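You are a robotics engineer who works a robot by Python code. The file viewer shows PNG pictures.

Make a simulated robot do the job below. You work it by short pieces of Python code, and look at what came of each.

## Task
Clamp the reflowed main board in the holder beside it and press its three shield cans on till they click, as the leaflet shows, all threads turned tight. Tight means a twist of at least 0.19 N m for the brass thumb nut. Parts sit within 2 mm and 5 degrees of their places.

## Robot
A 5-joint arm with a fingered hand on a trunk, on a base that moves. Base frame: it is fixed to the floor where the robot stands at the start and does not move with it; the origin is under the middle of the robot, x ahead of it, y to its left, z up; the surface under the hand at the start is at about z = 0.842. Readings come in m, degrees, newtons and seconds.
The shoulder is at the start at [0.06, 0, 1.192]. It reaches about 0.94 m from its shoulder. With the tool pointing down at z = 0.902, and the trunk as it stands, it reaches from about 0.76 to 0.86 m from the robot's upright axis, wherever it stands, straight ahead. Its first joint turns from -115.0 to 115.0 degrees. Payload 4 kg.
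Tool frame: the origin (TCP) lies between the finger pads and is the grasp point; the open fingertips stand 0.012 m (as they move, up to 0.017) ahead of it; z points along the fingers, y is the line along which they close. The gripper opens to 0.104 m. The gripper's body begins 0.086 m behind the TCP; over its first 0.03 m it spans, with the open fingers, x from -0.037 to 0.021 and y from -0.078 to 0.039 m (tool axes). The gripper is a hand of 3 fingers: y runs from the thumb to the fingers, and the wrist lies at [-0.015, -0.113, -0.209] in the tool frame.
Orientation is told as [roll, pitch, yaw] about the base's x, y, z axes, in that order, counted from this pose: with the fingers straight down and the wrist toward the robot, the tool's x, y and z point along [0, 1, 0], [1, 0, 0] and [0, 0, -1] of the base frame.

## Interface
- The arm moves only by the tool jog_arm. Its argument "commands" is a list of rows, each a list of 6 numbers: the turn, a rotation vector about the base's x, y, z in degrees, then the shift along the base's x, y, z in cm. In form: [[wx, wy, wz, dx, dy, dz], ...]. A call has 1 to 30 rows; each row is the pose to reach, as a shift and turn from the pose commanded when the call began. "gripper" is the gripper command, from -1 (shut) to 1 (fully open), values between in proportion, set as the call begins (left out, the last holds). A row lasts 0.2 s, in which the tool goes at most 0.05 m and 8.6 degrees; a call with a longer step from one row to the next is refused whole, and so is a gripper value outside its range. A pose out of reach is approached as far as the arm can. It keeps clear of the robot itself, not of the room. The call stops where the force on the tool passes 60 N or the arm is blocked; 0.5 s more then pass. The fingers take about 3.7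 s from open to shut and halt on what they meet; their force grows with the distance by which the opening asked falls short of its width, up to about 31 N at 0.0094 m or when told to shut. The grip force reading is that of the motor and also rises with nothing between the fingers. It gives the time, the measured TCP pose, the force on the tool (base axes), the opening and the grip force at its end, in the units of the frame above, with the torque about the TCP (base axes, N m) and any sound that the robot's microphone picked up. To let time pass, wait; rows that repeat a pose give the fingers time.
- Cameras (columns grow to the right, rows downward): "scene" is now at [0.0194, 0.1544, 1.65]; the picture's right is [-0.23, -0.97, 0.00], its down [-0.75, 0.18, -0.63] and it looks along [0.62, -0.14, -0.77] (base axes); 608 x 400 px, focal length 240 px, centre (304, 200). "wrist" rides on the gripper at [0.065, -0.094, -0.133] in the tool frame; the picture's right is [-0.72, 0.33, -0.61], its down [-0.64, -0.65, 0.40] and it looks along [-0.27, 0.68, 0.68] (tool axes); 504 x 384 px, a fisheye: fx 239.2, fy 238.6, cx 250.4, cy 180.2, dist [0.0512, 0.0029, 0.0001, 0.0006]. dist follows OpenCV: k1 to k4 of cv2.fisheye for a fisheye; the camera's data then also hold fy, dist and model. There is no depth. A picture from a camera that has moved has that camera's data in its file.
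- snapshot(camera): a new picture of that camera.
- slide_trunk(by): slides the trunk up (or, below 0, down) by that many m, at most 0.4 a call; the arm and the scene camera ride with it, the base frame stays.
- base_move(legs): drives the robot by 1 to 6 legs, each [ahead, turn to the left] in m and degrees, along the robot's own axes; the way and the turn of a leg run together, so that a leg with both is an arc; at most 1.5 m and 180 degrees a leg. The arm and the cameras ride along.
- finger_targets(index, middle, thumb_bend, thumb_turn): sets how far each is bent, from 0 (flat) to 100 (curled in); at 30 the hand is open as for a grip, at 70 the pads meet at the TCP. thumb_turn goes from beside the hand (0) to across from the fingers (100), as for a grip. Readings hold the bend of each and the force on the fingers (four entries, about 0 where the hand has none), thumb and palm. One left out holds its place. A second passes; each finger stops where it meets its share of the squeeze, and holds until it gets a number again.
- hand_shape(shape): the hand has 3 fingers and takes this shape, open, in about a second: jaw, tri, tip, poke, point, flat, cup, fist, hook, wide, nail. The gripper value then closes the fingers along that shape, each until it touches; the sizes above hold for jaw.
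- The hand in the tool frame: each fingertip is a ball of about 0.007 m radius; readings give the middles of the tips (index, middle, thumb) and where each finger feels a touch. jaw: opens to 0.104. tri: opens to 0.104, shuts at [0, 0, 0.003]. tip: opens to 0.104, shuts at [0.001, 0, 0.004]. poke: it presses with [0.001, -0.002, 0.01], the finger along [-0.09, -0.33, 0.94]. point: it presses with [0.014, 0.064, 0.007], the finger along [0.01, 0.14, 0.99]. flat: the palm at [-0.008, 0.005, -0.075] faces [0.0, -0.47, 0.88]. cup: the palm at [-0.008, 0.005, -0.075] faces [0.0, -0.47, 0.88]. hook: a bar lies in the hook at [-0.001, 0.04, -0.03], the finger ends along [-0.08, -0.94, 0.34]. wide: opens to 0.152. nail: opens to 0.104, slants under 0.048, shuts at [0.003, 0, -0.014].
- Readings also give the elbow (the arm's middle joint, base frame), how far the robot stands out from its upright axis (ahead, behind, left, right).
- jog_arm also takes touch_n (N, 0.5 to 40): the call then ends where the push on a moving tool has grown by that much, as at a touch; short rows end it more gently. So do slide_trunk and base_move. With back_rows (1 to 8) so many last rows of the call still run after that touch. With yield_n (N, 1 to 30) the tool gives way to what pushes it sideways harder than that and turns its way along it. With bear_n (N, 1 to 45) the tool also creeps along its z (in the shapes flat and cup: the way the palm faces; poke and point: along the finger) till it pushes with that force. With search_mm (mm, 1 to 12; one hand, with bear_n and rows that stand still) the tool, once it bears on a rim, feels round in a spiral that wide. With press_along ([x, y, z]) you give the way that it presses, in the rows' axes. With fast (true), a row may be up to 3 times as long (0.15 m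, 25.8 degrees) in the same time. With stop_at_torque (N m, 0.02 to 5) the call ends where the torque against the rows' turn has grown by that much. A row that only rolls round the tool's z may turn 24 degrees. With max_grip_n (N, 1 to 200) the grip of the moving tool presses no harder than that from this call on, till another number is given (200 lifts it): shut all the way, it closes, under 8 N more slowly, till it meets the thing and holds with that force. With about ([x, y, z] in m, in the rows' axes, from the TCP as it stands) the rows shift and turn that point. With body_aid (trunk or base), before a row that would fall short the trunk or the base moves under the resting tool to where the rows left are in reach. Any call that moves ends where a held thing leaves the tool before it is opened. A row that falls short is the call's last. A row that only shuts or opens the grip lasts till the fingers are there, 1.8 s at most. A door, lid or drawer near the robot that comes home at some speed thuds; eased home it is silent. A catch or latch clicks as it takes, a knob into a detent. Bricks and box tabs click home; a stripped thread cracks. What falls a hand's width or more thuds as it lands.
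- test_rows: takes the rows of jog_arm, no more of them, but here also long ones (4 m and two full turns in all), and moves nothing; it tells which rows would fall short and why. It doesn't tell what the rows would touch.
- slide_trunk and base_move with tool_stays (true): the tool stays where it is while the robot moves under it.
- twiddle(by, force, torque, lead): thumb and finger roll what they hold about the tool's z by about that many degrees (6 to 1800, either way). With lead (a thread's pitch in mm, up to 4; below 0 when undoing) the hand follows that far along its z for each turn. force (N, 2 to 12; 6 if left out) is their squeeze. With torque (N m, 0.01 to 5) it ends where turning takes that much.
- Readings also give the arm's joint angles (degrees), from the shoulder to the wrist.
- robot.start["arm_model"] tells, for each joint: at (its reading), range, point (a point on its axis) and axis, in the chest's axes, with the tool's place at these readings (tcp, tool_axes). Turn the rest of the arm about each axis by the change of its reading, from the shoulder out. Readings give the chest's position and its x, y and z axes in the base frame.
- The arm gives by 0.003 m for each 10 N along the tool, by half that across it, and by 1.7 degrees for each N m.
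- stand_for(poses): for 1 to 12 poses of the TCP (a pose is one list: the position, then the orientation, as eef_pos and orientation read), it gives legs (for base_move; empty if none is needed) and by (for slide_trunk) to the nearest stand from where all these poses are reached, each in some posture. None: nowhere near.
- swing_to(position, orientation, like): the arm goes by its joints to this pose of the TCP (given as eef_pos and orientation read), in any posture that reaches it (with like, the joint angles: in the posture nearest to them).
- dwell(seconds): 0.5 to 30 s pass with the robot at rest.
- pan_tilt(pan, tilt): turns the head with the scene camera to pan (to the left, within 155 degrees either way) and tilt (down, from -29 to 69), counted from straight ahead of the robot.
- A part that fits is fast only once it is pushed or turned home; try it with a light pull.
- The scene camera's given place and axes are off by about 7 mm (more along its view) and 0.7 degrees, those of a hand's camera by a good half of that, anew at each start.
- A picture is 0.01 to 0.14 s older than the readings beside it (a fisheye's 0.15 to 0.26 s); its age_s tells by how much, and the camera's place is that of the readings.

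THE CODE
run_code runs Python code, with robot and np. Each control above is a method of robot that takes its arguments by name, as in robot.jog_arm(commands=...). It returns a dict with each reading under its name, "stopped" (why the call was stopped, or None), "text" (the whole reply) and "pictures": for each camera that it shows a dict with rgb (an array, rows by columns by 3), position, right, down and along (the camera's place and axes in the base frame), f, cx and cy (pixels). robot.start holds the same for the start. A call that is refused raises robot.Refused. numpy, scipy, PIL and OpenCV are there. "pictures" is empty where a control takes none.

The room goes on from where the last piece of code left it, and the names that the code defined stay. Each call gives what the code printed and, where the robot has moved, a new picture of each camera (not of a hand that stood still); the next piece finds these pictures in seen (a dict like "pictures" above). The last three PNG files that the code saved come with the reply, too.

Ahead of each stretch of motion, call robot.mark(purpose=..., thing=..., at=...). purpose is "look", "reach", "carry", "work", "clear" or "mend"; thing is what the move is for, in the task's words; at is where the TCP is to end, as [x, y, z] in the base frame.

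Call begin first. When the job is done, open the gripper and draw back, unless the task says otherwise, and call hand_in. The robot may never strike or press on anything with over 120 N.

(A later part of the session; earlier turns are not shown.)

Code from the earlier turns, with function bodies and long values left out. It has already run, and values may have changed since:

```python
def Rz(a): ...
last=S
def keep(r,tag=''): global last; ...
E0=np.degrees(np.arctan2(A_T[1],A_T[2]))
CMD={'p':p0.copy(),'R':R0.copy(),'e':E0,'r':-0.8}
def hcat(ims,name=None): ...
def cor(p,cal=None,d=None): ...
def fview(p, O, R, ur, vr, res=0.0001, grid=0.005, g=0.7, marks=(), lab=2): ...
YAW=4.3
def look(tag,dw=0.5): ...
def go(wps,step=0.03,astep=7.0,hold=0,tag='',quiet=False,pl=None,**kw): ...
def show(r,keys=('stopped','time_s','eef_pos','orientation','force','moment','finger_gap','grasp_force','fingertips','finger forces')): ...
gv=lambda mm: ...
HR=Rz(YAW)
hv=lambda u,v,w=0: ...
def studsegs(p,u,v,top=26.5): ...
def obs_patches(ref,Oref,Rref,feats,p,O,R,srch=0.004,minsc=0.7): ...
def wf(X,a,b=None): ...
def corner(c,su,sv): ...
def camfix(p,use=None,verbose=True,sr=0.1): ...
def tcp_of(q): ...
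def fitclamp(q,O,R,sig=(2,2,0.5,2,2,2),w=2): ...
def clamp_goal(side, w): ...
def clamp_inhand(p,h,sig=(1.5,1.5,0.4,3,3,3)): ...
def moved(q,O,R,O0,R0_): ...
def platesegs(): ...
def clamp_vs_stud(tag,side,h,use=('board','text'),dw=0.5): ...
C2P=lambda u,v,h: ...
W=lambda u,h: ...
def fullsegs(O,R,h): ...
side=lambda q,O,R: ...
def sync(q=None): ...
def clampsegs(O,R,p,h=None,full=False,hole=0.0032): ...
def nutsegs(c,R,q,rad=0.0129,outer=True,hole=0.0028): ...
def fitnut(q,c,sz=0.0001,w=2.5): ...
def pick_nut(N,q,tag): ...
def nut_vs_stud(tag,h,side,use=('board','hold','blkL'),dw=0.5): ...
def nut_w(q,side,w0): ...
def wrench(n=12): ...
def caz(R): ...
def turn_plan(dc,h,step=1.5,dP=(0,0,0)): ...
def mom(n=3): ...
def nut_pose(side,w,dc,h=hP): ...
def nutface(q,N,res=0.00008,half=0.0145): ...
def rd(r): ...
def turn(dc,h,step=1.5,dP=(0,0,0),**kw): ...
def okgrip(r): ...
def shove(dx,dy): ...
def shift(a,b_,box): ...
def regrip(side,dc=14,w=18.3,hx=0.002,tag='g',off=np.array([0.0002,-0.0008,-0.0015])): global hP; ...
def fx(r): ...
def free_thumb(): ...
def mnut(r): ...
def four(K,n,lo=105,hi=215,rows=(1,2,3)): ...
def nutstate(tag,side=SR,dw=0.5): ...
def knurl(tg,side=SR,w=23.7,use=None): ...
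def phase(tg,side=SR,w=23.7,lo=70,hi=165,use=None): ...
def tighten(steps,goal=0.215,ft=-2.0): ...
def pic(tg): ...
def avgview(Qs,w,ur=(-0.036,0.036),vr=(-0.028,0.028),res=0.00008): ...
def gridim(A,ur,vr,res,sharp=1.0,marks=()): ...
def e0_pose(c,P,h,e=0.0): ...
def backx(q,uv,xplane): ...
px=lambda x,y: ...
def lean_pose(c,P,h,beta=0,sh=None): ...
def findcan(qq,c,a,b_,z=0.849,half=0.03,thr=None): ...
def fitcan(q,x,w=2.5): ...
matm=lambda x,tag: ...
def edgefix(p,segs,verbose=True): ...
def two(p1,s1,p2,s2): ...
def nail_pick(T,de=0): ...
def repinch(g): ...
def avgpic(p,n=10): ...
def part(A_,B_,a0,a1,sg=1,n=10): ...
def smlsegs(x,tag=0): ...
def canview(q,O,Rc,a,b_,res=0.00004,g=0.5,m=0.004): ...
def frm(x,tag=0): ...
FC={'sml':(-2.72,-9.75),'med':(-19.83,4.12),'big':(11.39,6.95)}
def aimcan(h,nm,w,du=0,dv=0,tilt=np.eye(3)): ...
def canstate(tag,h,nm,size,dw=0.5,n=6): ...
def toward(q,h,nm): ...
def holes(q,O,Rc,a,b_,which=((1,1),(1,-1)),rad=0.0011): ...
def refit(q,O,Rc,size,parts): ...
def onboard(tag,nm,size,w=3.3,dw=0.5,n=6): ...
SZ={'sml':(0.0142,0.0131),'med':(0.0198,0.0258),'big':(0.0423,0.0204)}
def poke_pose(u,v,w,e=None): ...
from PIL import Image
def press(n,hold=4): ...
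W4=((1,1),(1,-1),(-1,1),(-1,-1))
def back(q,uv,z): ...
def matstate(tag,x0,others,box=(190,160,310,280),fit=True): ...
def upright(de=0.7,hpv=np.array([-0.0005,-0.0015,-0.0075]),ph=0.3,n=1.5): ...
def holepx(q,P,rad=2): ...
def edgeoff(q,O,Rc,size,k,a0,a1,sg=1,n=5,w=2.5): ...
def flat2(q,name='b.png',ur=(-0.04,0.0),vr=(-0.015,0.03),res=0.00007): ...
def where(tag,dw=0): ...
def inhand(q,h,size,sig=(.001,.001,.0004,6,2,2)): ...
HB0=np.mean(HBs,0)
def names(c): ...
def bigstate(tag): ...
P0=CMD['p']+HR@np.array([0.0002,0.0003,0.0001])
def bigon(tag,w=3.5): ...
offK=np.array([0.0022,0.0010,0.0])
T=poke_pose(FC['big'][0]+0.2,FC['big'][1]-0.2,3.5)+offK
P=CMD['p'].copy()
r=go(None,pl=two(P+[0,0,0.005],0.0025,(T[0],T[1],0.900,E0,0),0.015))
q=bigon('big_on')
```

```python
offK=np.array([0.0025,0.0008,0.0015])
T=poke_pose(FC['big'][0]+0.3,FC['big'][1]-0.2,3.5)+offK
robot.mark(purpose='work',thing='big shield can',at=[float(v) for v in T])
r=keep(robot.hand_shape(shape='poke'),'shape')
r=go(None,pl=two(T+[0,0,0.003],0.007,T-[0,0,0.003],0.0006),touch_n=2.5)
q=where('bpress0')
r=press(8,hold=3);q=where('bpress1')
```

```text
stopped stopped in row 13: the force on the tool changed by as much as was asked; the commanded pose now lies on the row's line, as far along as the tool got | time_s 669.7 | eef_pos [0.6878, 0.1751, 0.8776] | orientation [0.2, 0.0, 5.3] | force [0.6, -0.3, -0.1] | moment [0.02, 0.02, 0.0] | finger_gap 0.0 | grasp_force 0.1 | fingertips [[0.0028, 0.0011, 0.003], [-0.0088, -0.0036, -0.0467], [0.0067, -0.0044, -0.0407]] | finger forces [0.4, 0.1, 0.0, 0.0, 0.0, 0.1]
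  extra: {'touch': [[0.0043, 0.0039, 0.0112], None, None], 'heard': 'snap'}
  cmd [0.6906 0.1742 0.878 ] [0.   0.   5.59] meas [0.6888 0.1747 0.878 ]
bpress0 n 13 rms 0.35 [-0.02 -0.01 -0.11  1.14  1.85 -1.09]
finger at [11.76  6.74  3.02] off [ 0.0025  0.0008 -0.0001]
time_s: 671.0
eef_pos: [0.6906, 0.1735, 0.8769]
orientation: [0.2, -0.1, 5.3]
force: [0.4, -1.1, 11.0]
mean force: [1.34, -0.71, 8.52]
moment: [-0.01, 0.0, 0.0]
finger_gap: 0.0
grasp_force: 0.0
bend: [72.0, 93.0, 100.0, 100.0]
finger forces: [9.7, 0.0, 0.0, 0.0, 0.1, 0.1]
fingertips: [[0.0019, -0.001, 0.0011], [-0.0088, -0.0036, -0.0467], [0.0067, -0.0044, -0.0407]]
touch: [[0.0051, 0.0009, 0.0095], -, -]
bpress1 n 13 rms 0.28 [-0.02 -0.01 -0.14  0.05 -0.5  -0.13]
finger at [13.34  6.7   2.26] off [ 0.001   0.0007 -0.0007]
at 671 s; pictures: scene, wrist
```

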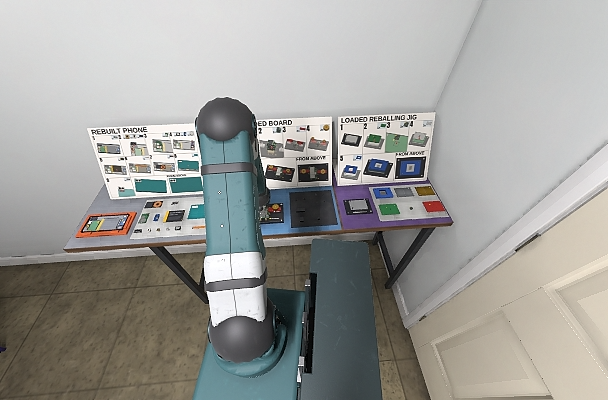

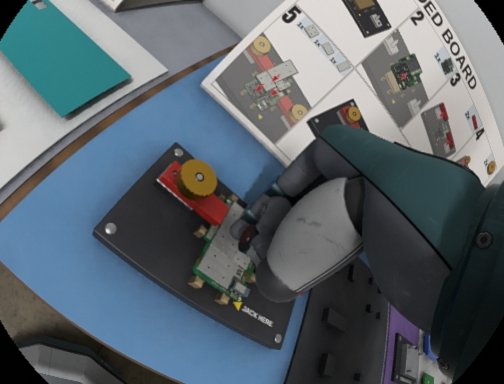

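```python
q1=bigon('big_pressed',w=2.45) if False else None
qp=q;flat2(qp,name='c.png',ur=(-0.04,0.045),vr=(-0.025,0.035),res=0.0001)
P=CMD['p'].copy();P[2]=0.912;P[0]+=0.003;P[1]-=0.004
robot.mark(purpose='clear',thing='big shield can',at=[float(v) for v in P])
r=go([tuple(CMD['p']+[0,0,0.01]),tuple(P)],step=0.013)
q=bigon('big_done',w=2.45)
CMD['p'][2]=tcp_of(q)[0][2]+0.0008;print(CMD['p'])
```

```text
stopped None | time_s 672.1 | eef_pos [0.6911, 0.1689, 0.9098] | orientation [-0.1, 0.1, 5.3] | force [0.3, -0.4, -0.1] | moment [0.0, 0.01, -0.01] | finger_gap 0.0 | grasp_force 0.0 | fingertips [[0.002, 0.0005, 0.0028], [-0.0088, -0.0036, -0.0467], [0.0067, -0.0044, -0.0407]] | finger forces [0.1, 0.0, 0.0, 0.0, 0.0, 0.1]
  cmd [0.6936 0.1702 0.912 ] [0.   0.   5.15] meas [0.6916 0.1691 0.9091]
big_done n 14 rms 0.24 [-0.05  0.   -0.07  0.77  0.73 -1.2 ]
[[-0.35, -0.21], [-0.2, -0.07], [-0.08, -0.35], [0.2, -0.12]] [0.0, 0.0, 0.1, 0.0, 0.0, 0.0] None 0.0
sml [([-0.43, -0.41], 31), ([-0.07, 0.04], 23), ([0.24, -0.37], 35), ([0.29, 0.02], 35)] med [([0.07, -0.48], 27), ([-0.01, -0.15], 45), ([0.88, -0.57], 33), ([0.69, -0.22], 35)]
[0.69358366 0.17022704 0.91036158]
at 673 s; pictures: scene, wrist, c.png, a.png, b.png
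```

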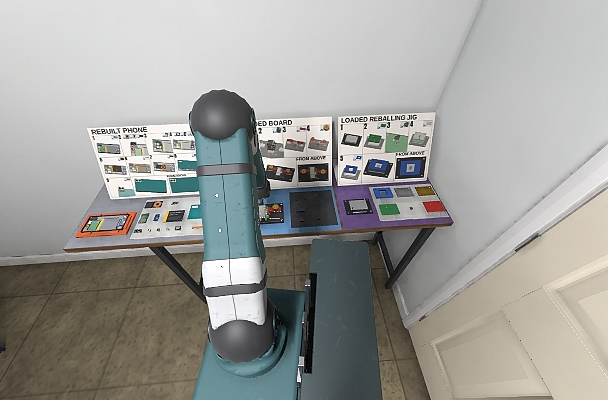

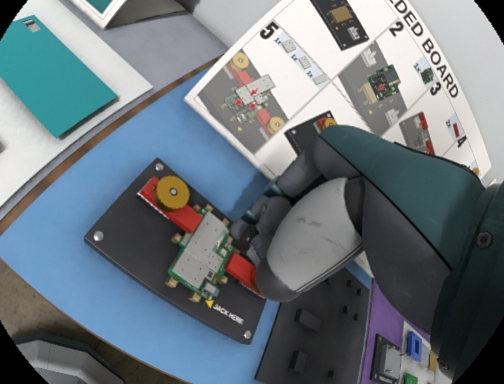

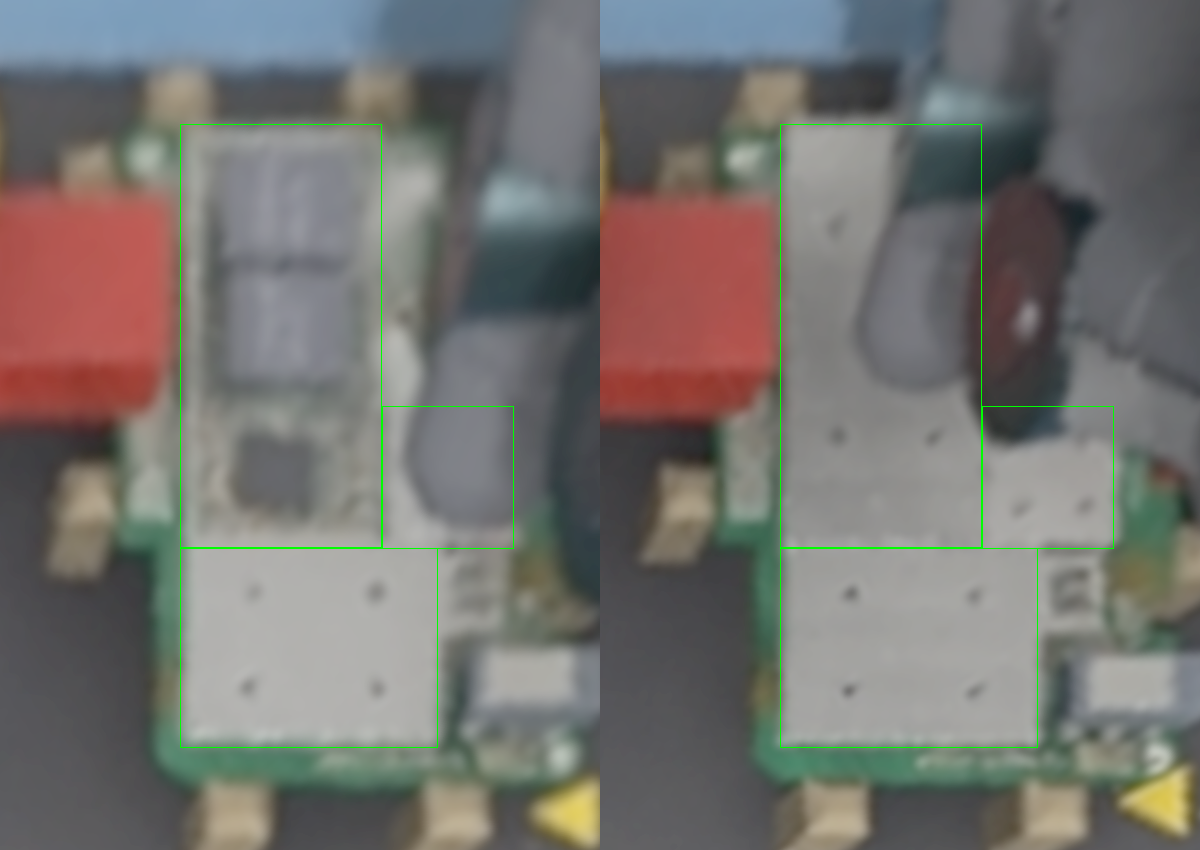

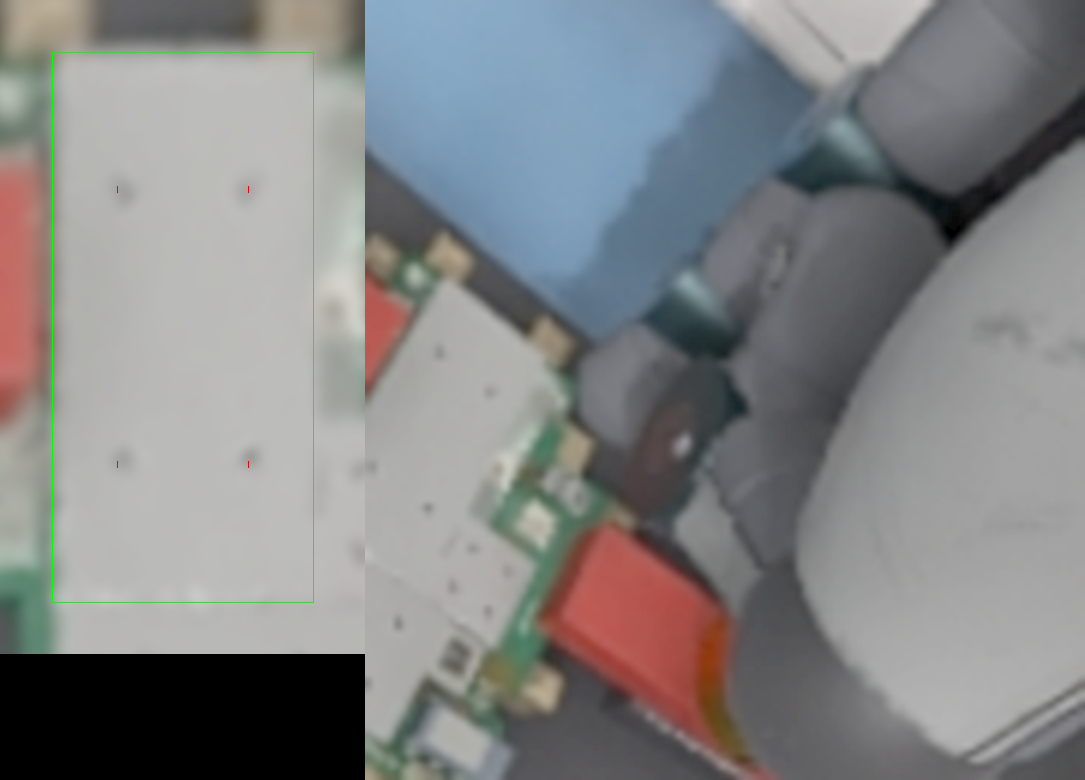

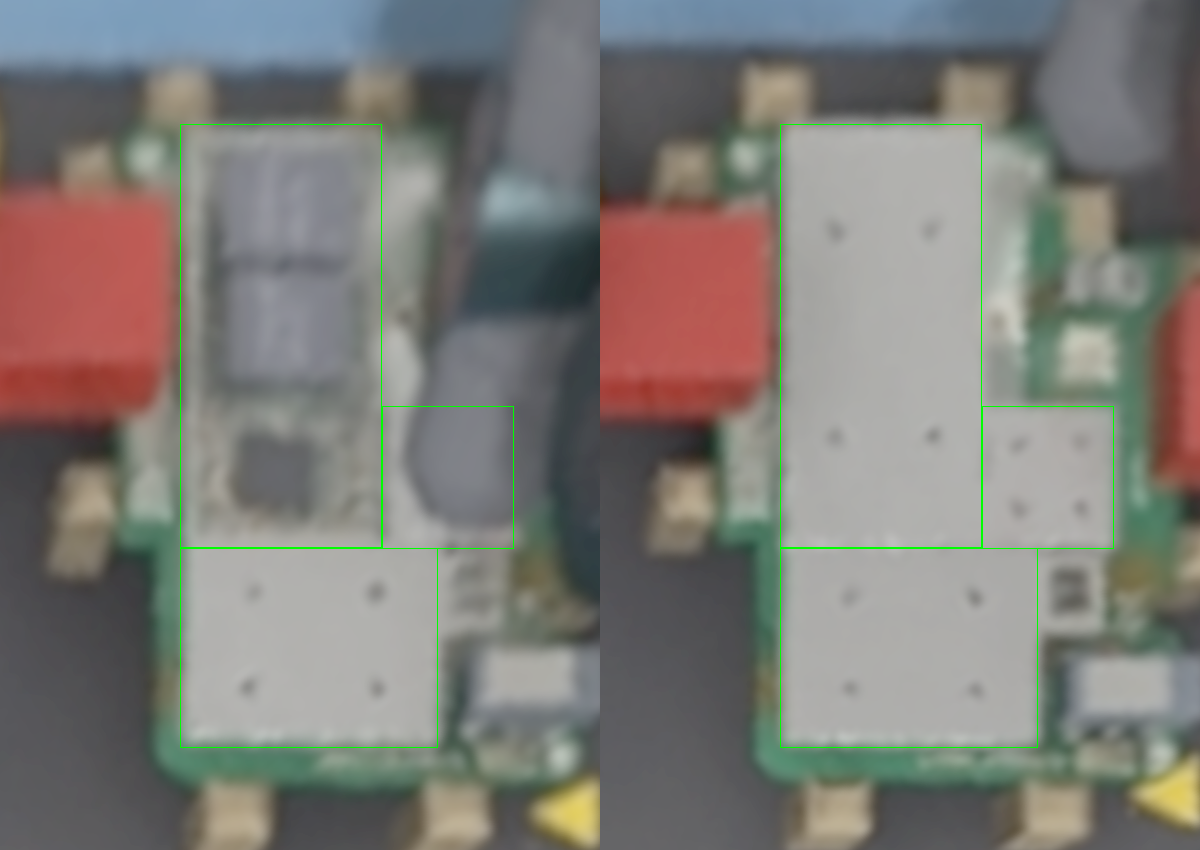

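```python
P=np.array([0.665,0.135,0.985])
robot.mark(purpose='clear',thing='main board in the holder',at=[float(v) for v in P])
r=go([tuple(CMD['p']+[-0.002,-0.002,0.02]),tuple(P)],step=0.025)
r=keep(robot.hand_shape(shape='jaw'),'shape');show(r)
p=avgpic(look('final',0.5),6)
Image.fromarray(p['rgb']).resize((1260,960),Image.LANCZOS).save('a.png')
q=cor(p)
hcat([fview(q,hv(0,0,8),Rz(YAW),(-0.06,0.07),(-0.095,0.095),0.00016,0,0.7,[])],'b.png')
s_=robot.snapshot(camera='scene')['pictures']['scene']['rgb']
Image.fromarray(s_[100:270,50:480]).resize((1290,510),Image.LANCZOS).save('c.png')
```

```text
stopped None | time_s 674.0 | eef_pos [0.6625, 0.1347, 0.9826] | orientation [-0.1, -0.3, 1.4] | force [0.0, -0.7, 0.2] | moment [-0.02, 0.01, 0.02] | finger_gap 0.0 | grasp_force 0.0 | fingertips [[0.002, 0.0005, 0.0028], [-0.0088, -0.0036, -0.0467], [0.0067, -0.0044, -0.0407]] | finger forces [0.1, 0.1, 0.1, 0.0, 0.0, 0.0]
  cmd [0.665 0.135 0.985] [0.   0.   1.23] meas [0.6632 0.1353 0.9825]
stopped None | time_s 674.9 | eef_pos [0.6621, 0.1345, 0.9828] | orientation [-0.1, -0.3, 1.4] | force [-0.5, 1.7, 0.1] | moment [-0.04, -0.03, -0.04] | finger_gap 0.0963 | grasp_force 0.1 | fingertips [[0.0037, 0.051, 0.0055], [-0.0108, 0.0559, 0.0036], [0.0005, -0.0561, 0.0031]] | finger forces [0.0, 0.0, 0.0, 0.0, 0.0, 0.0]
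at 677 s; pictures: scene, wrist, a.png, b.png, c.png
```

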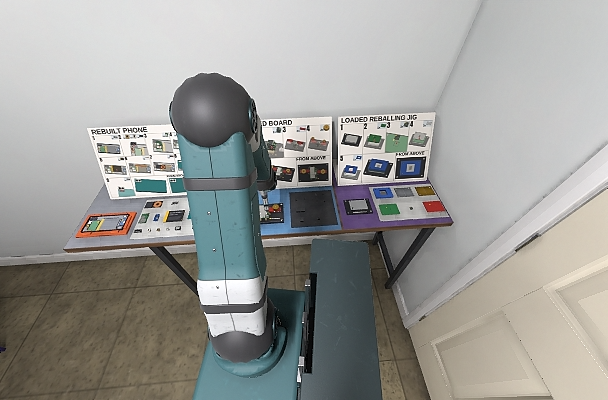

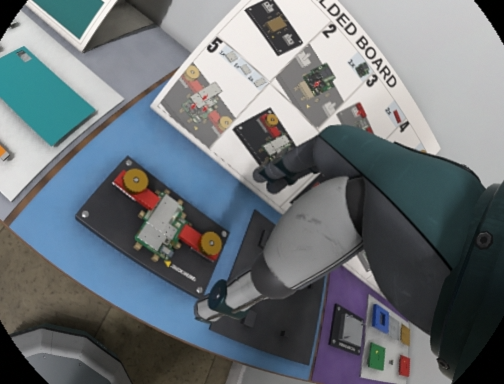

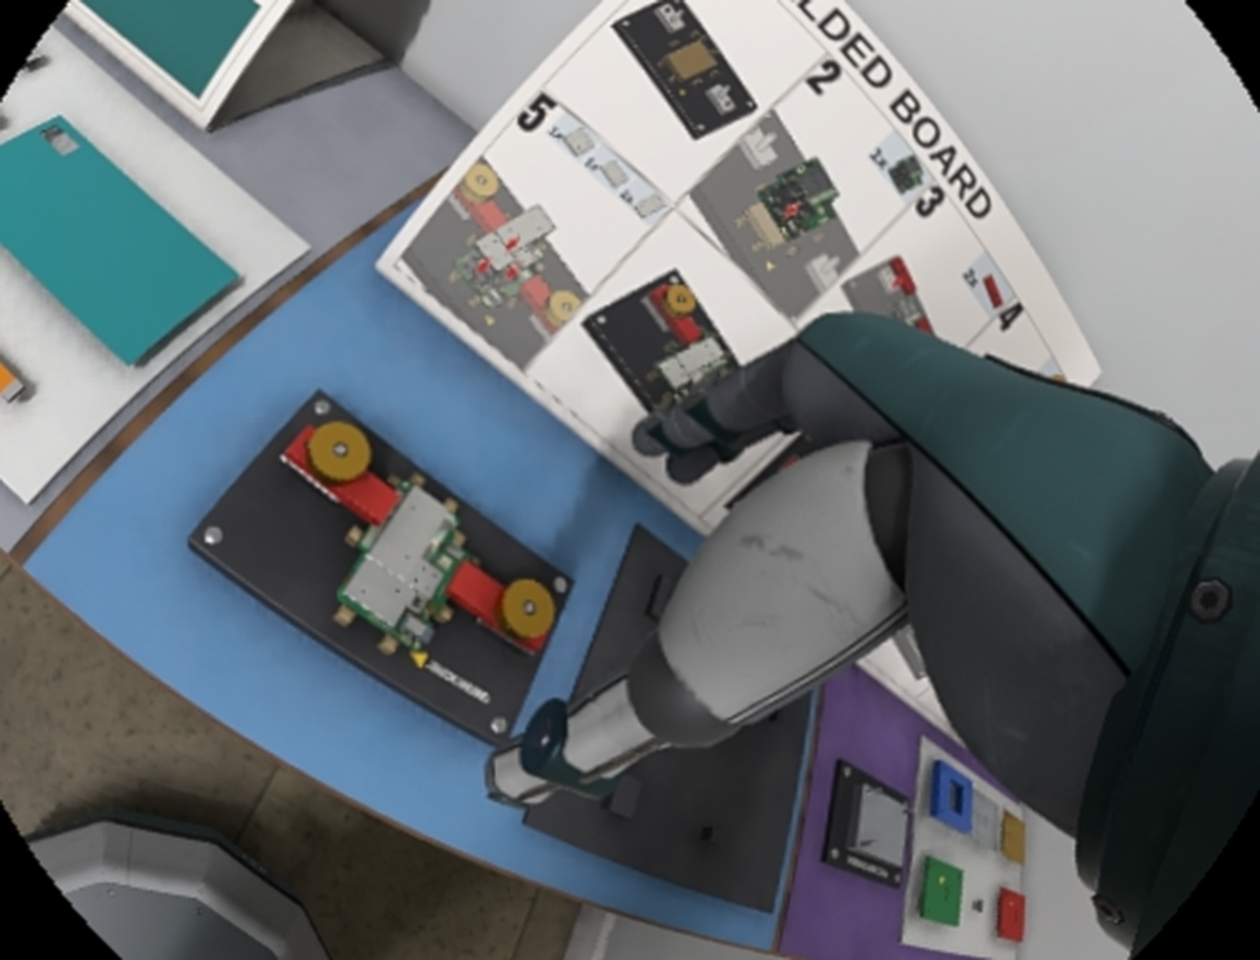

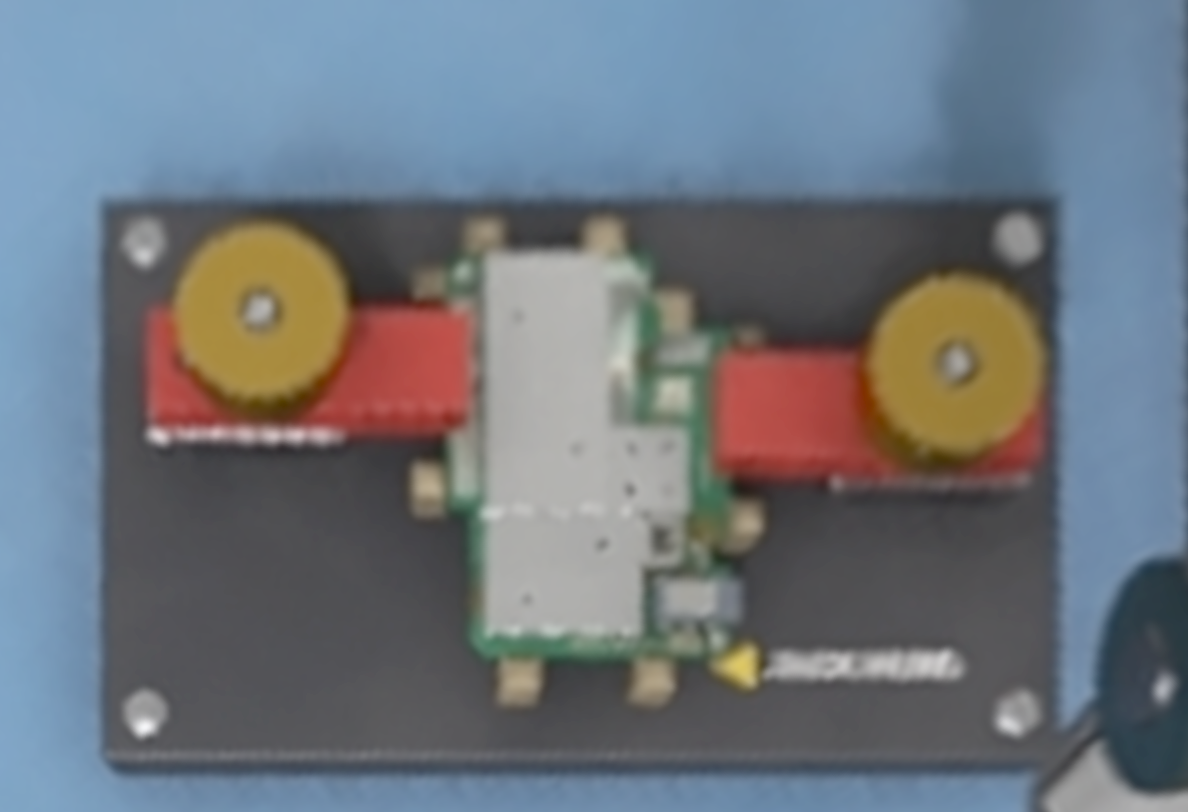

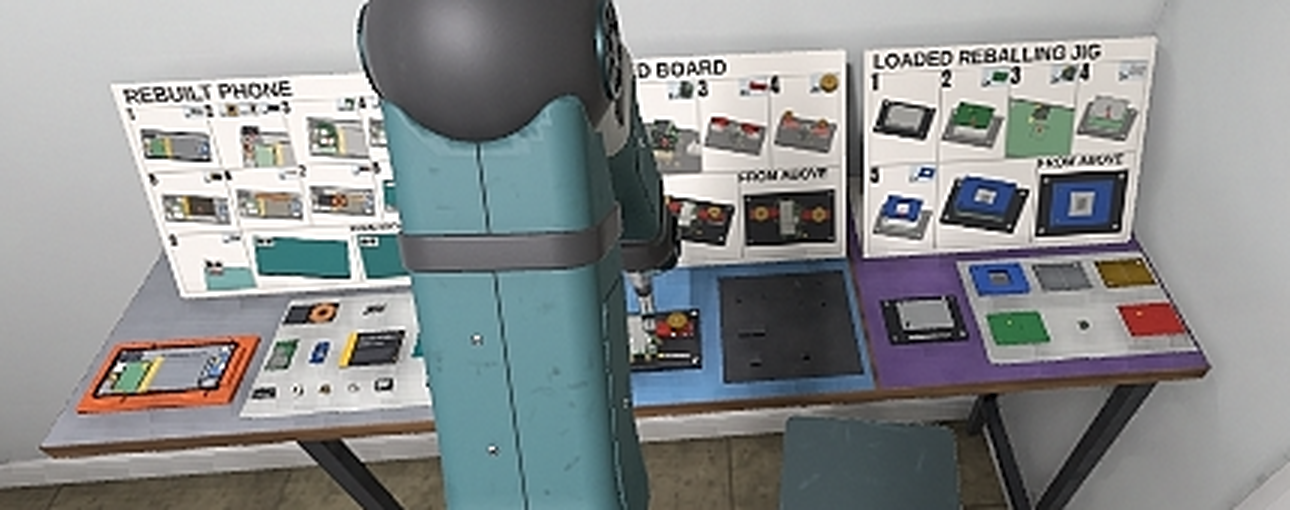

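Request:
hand_in()

```text
Handed in.
```

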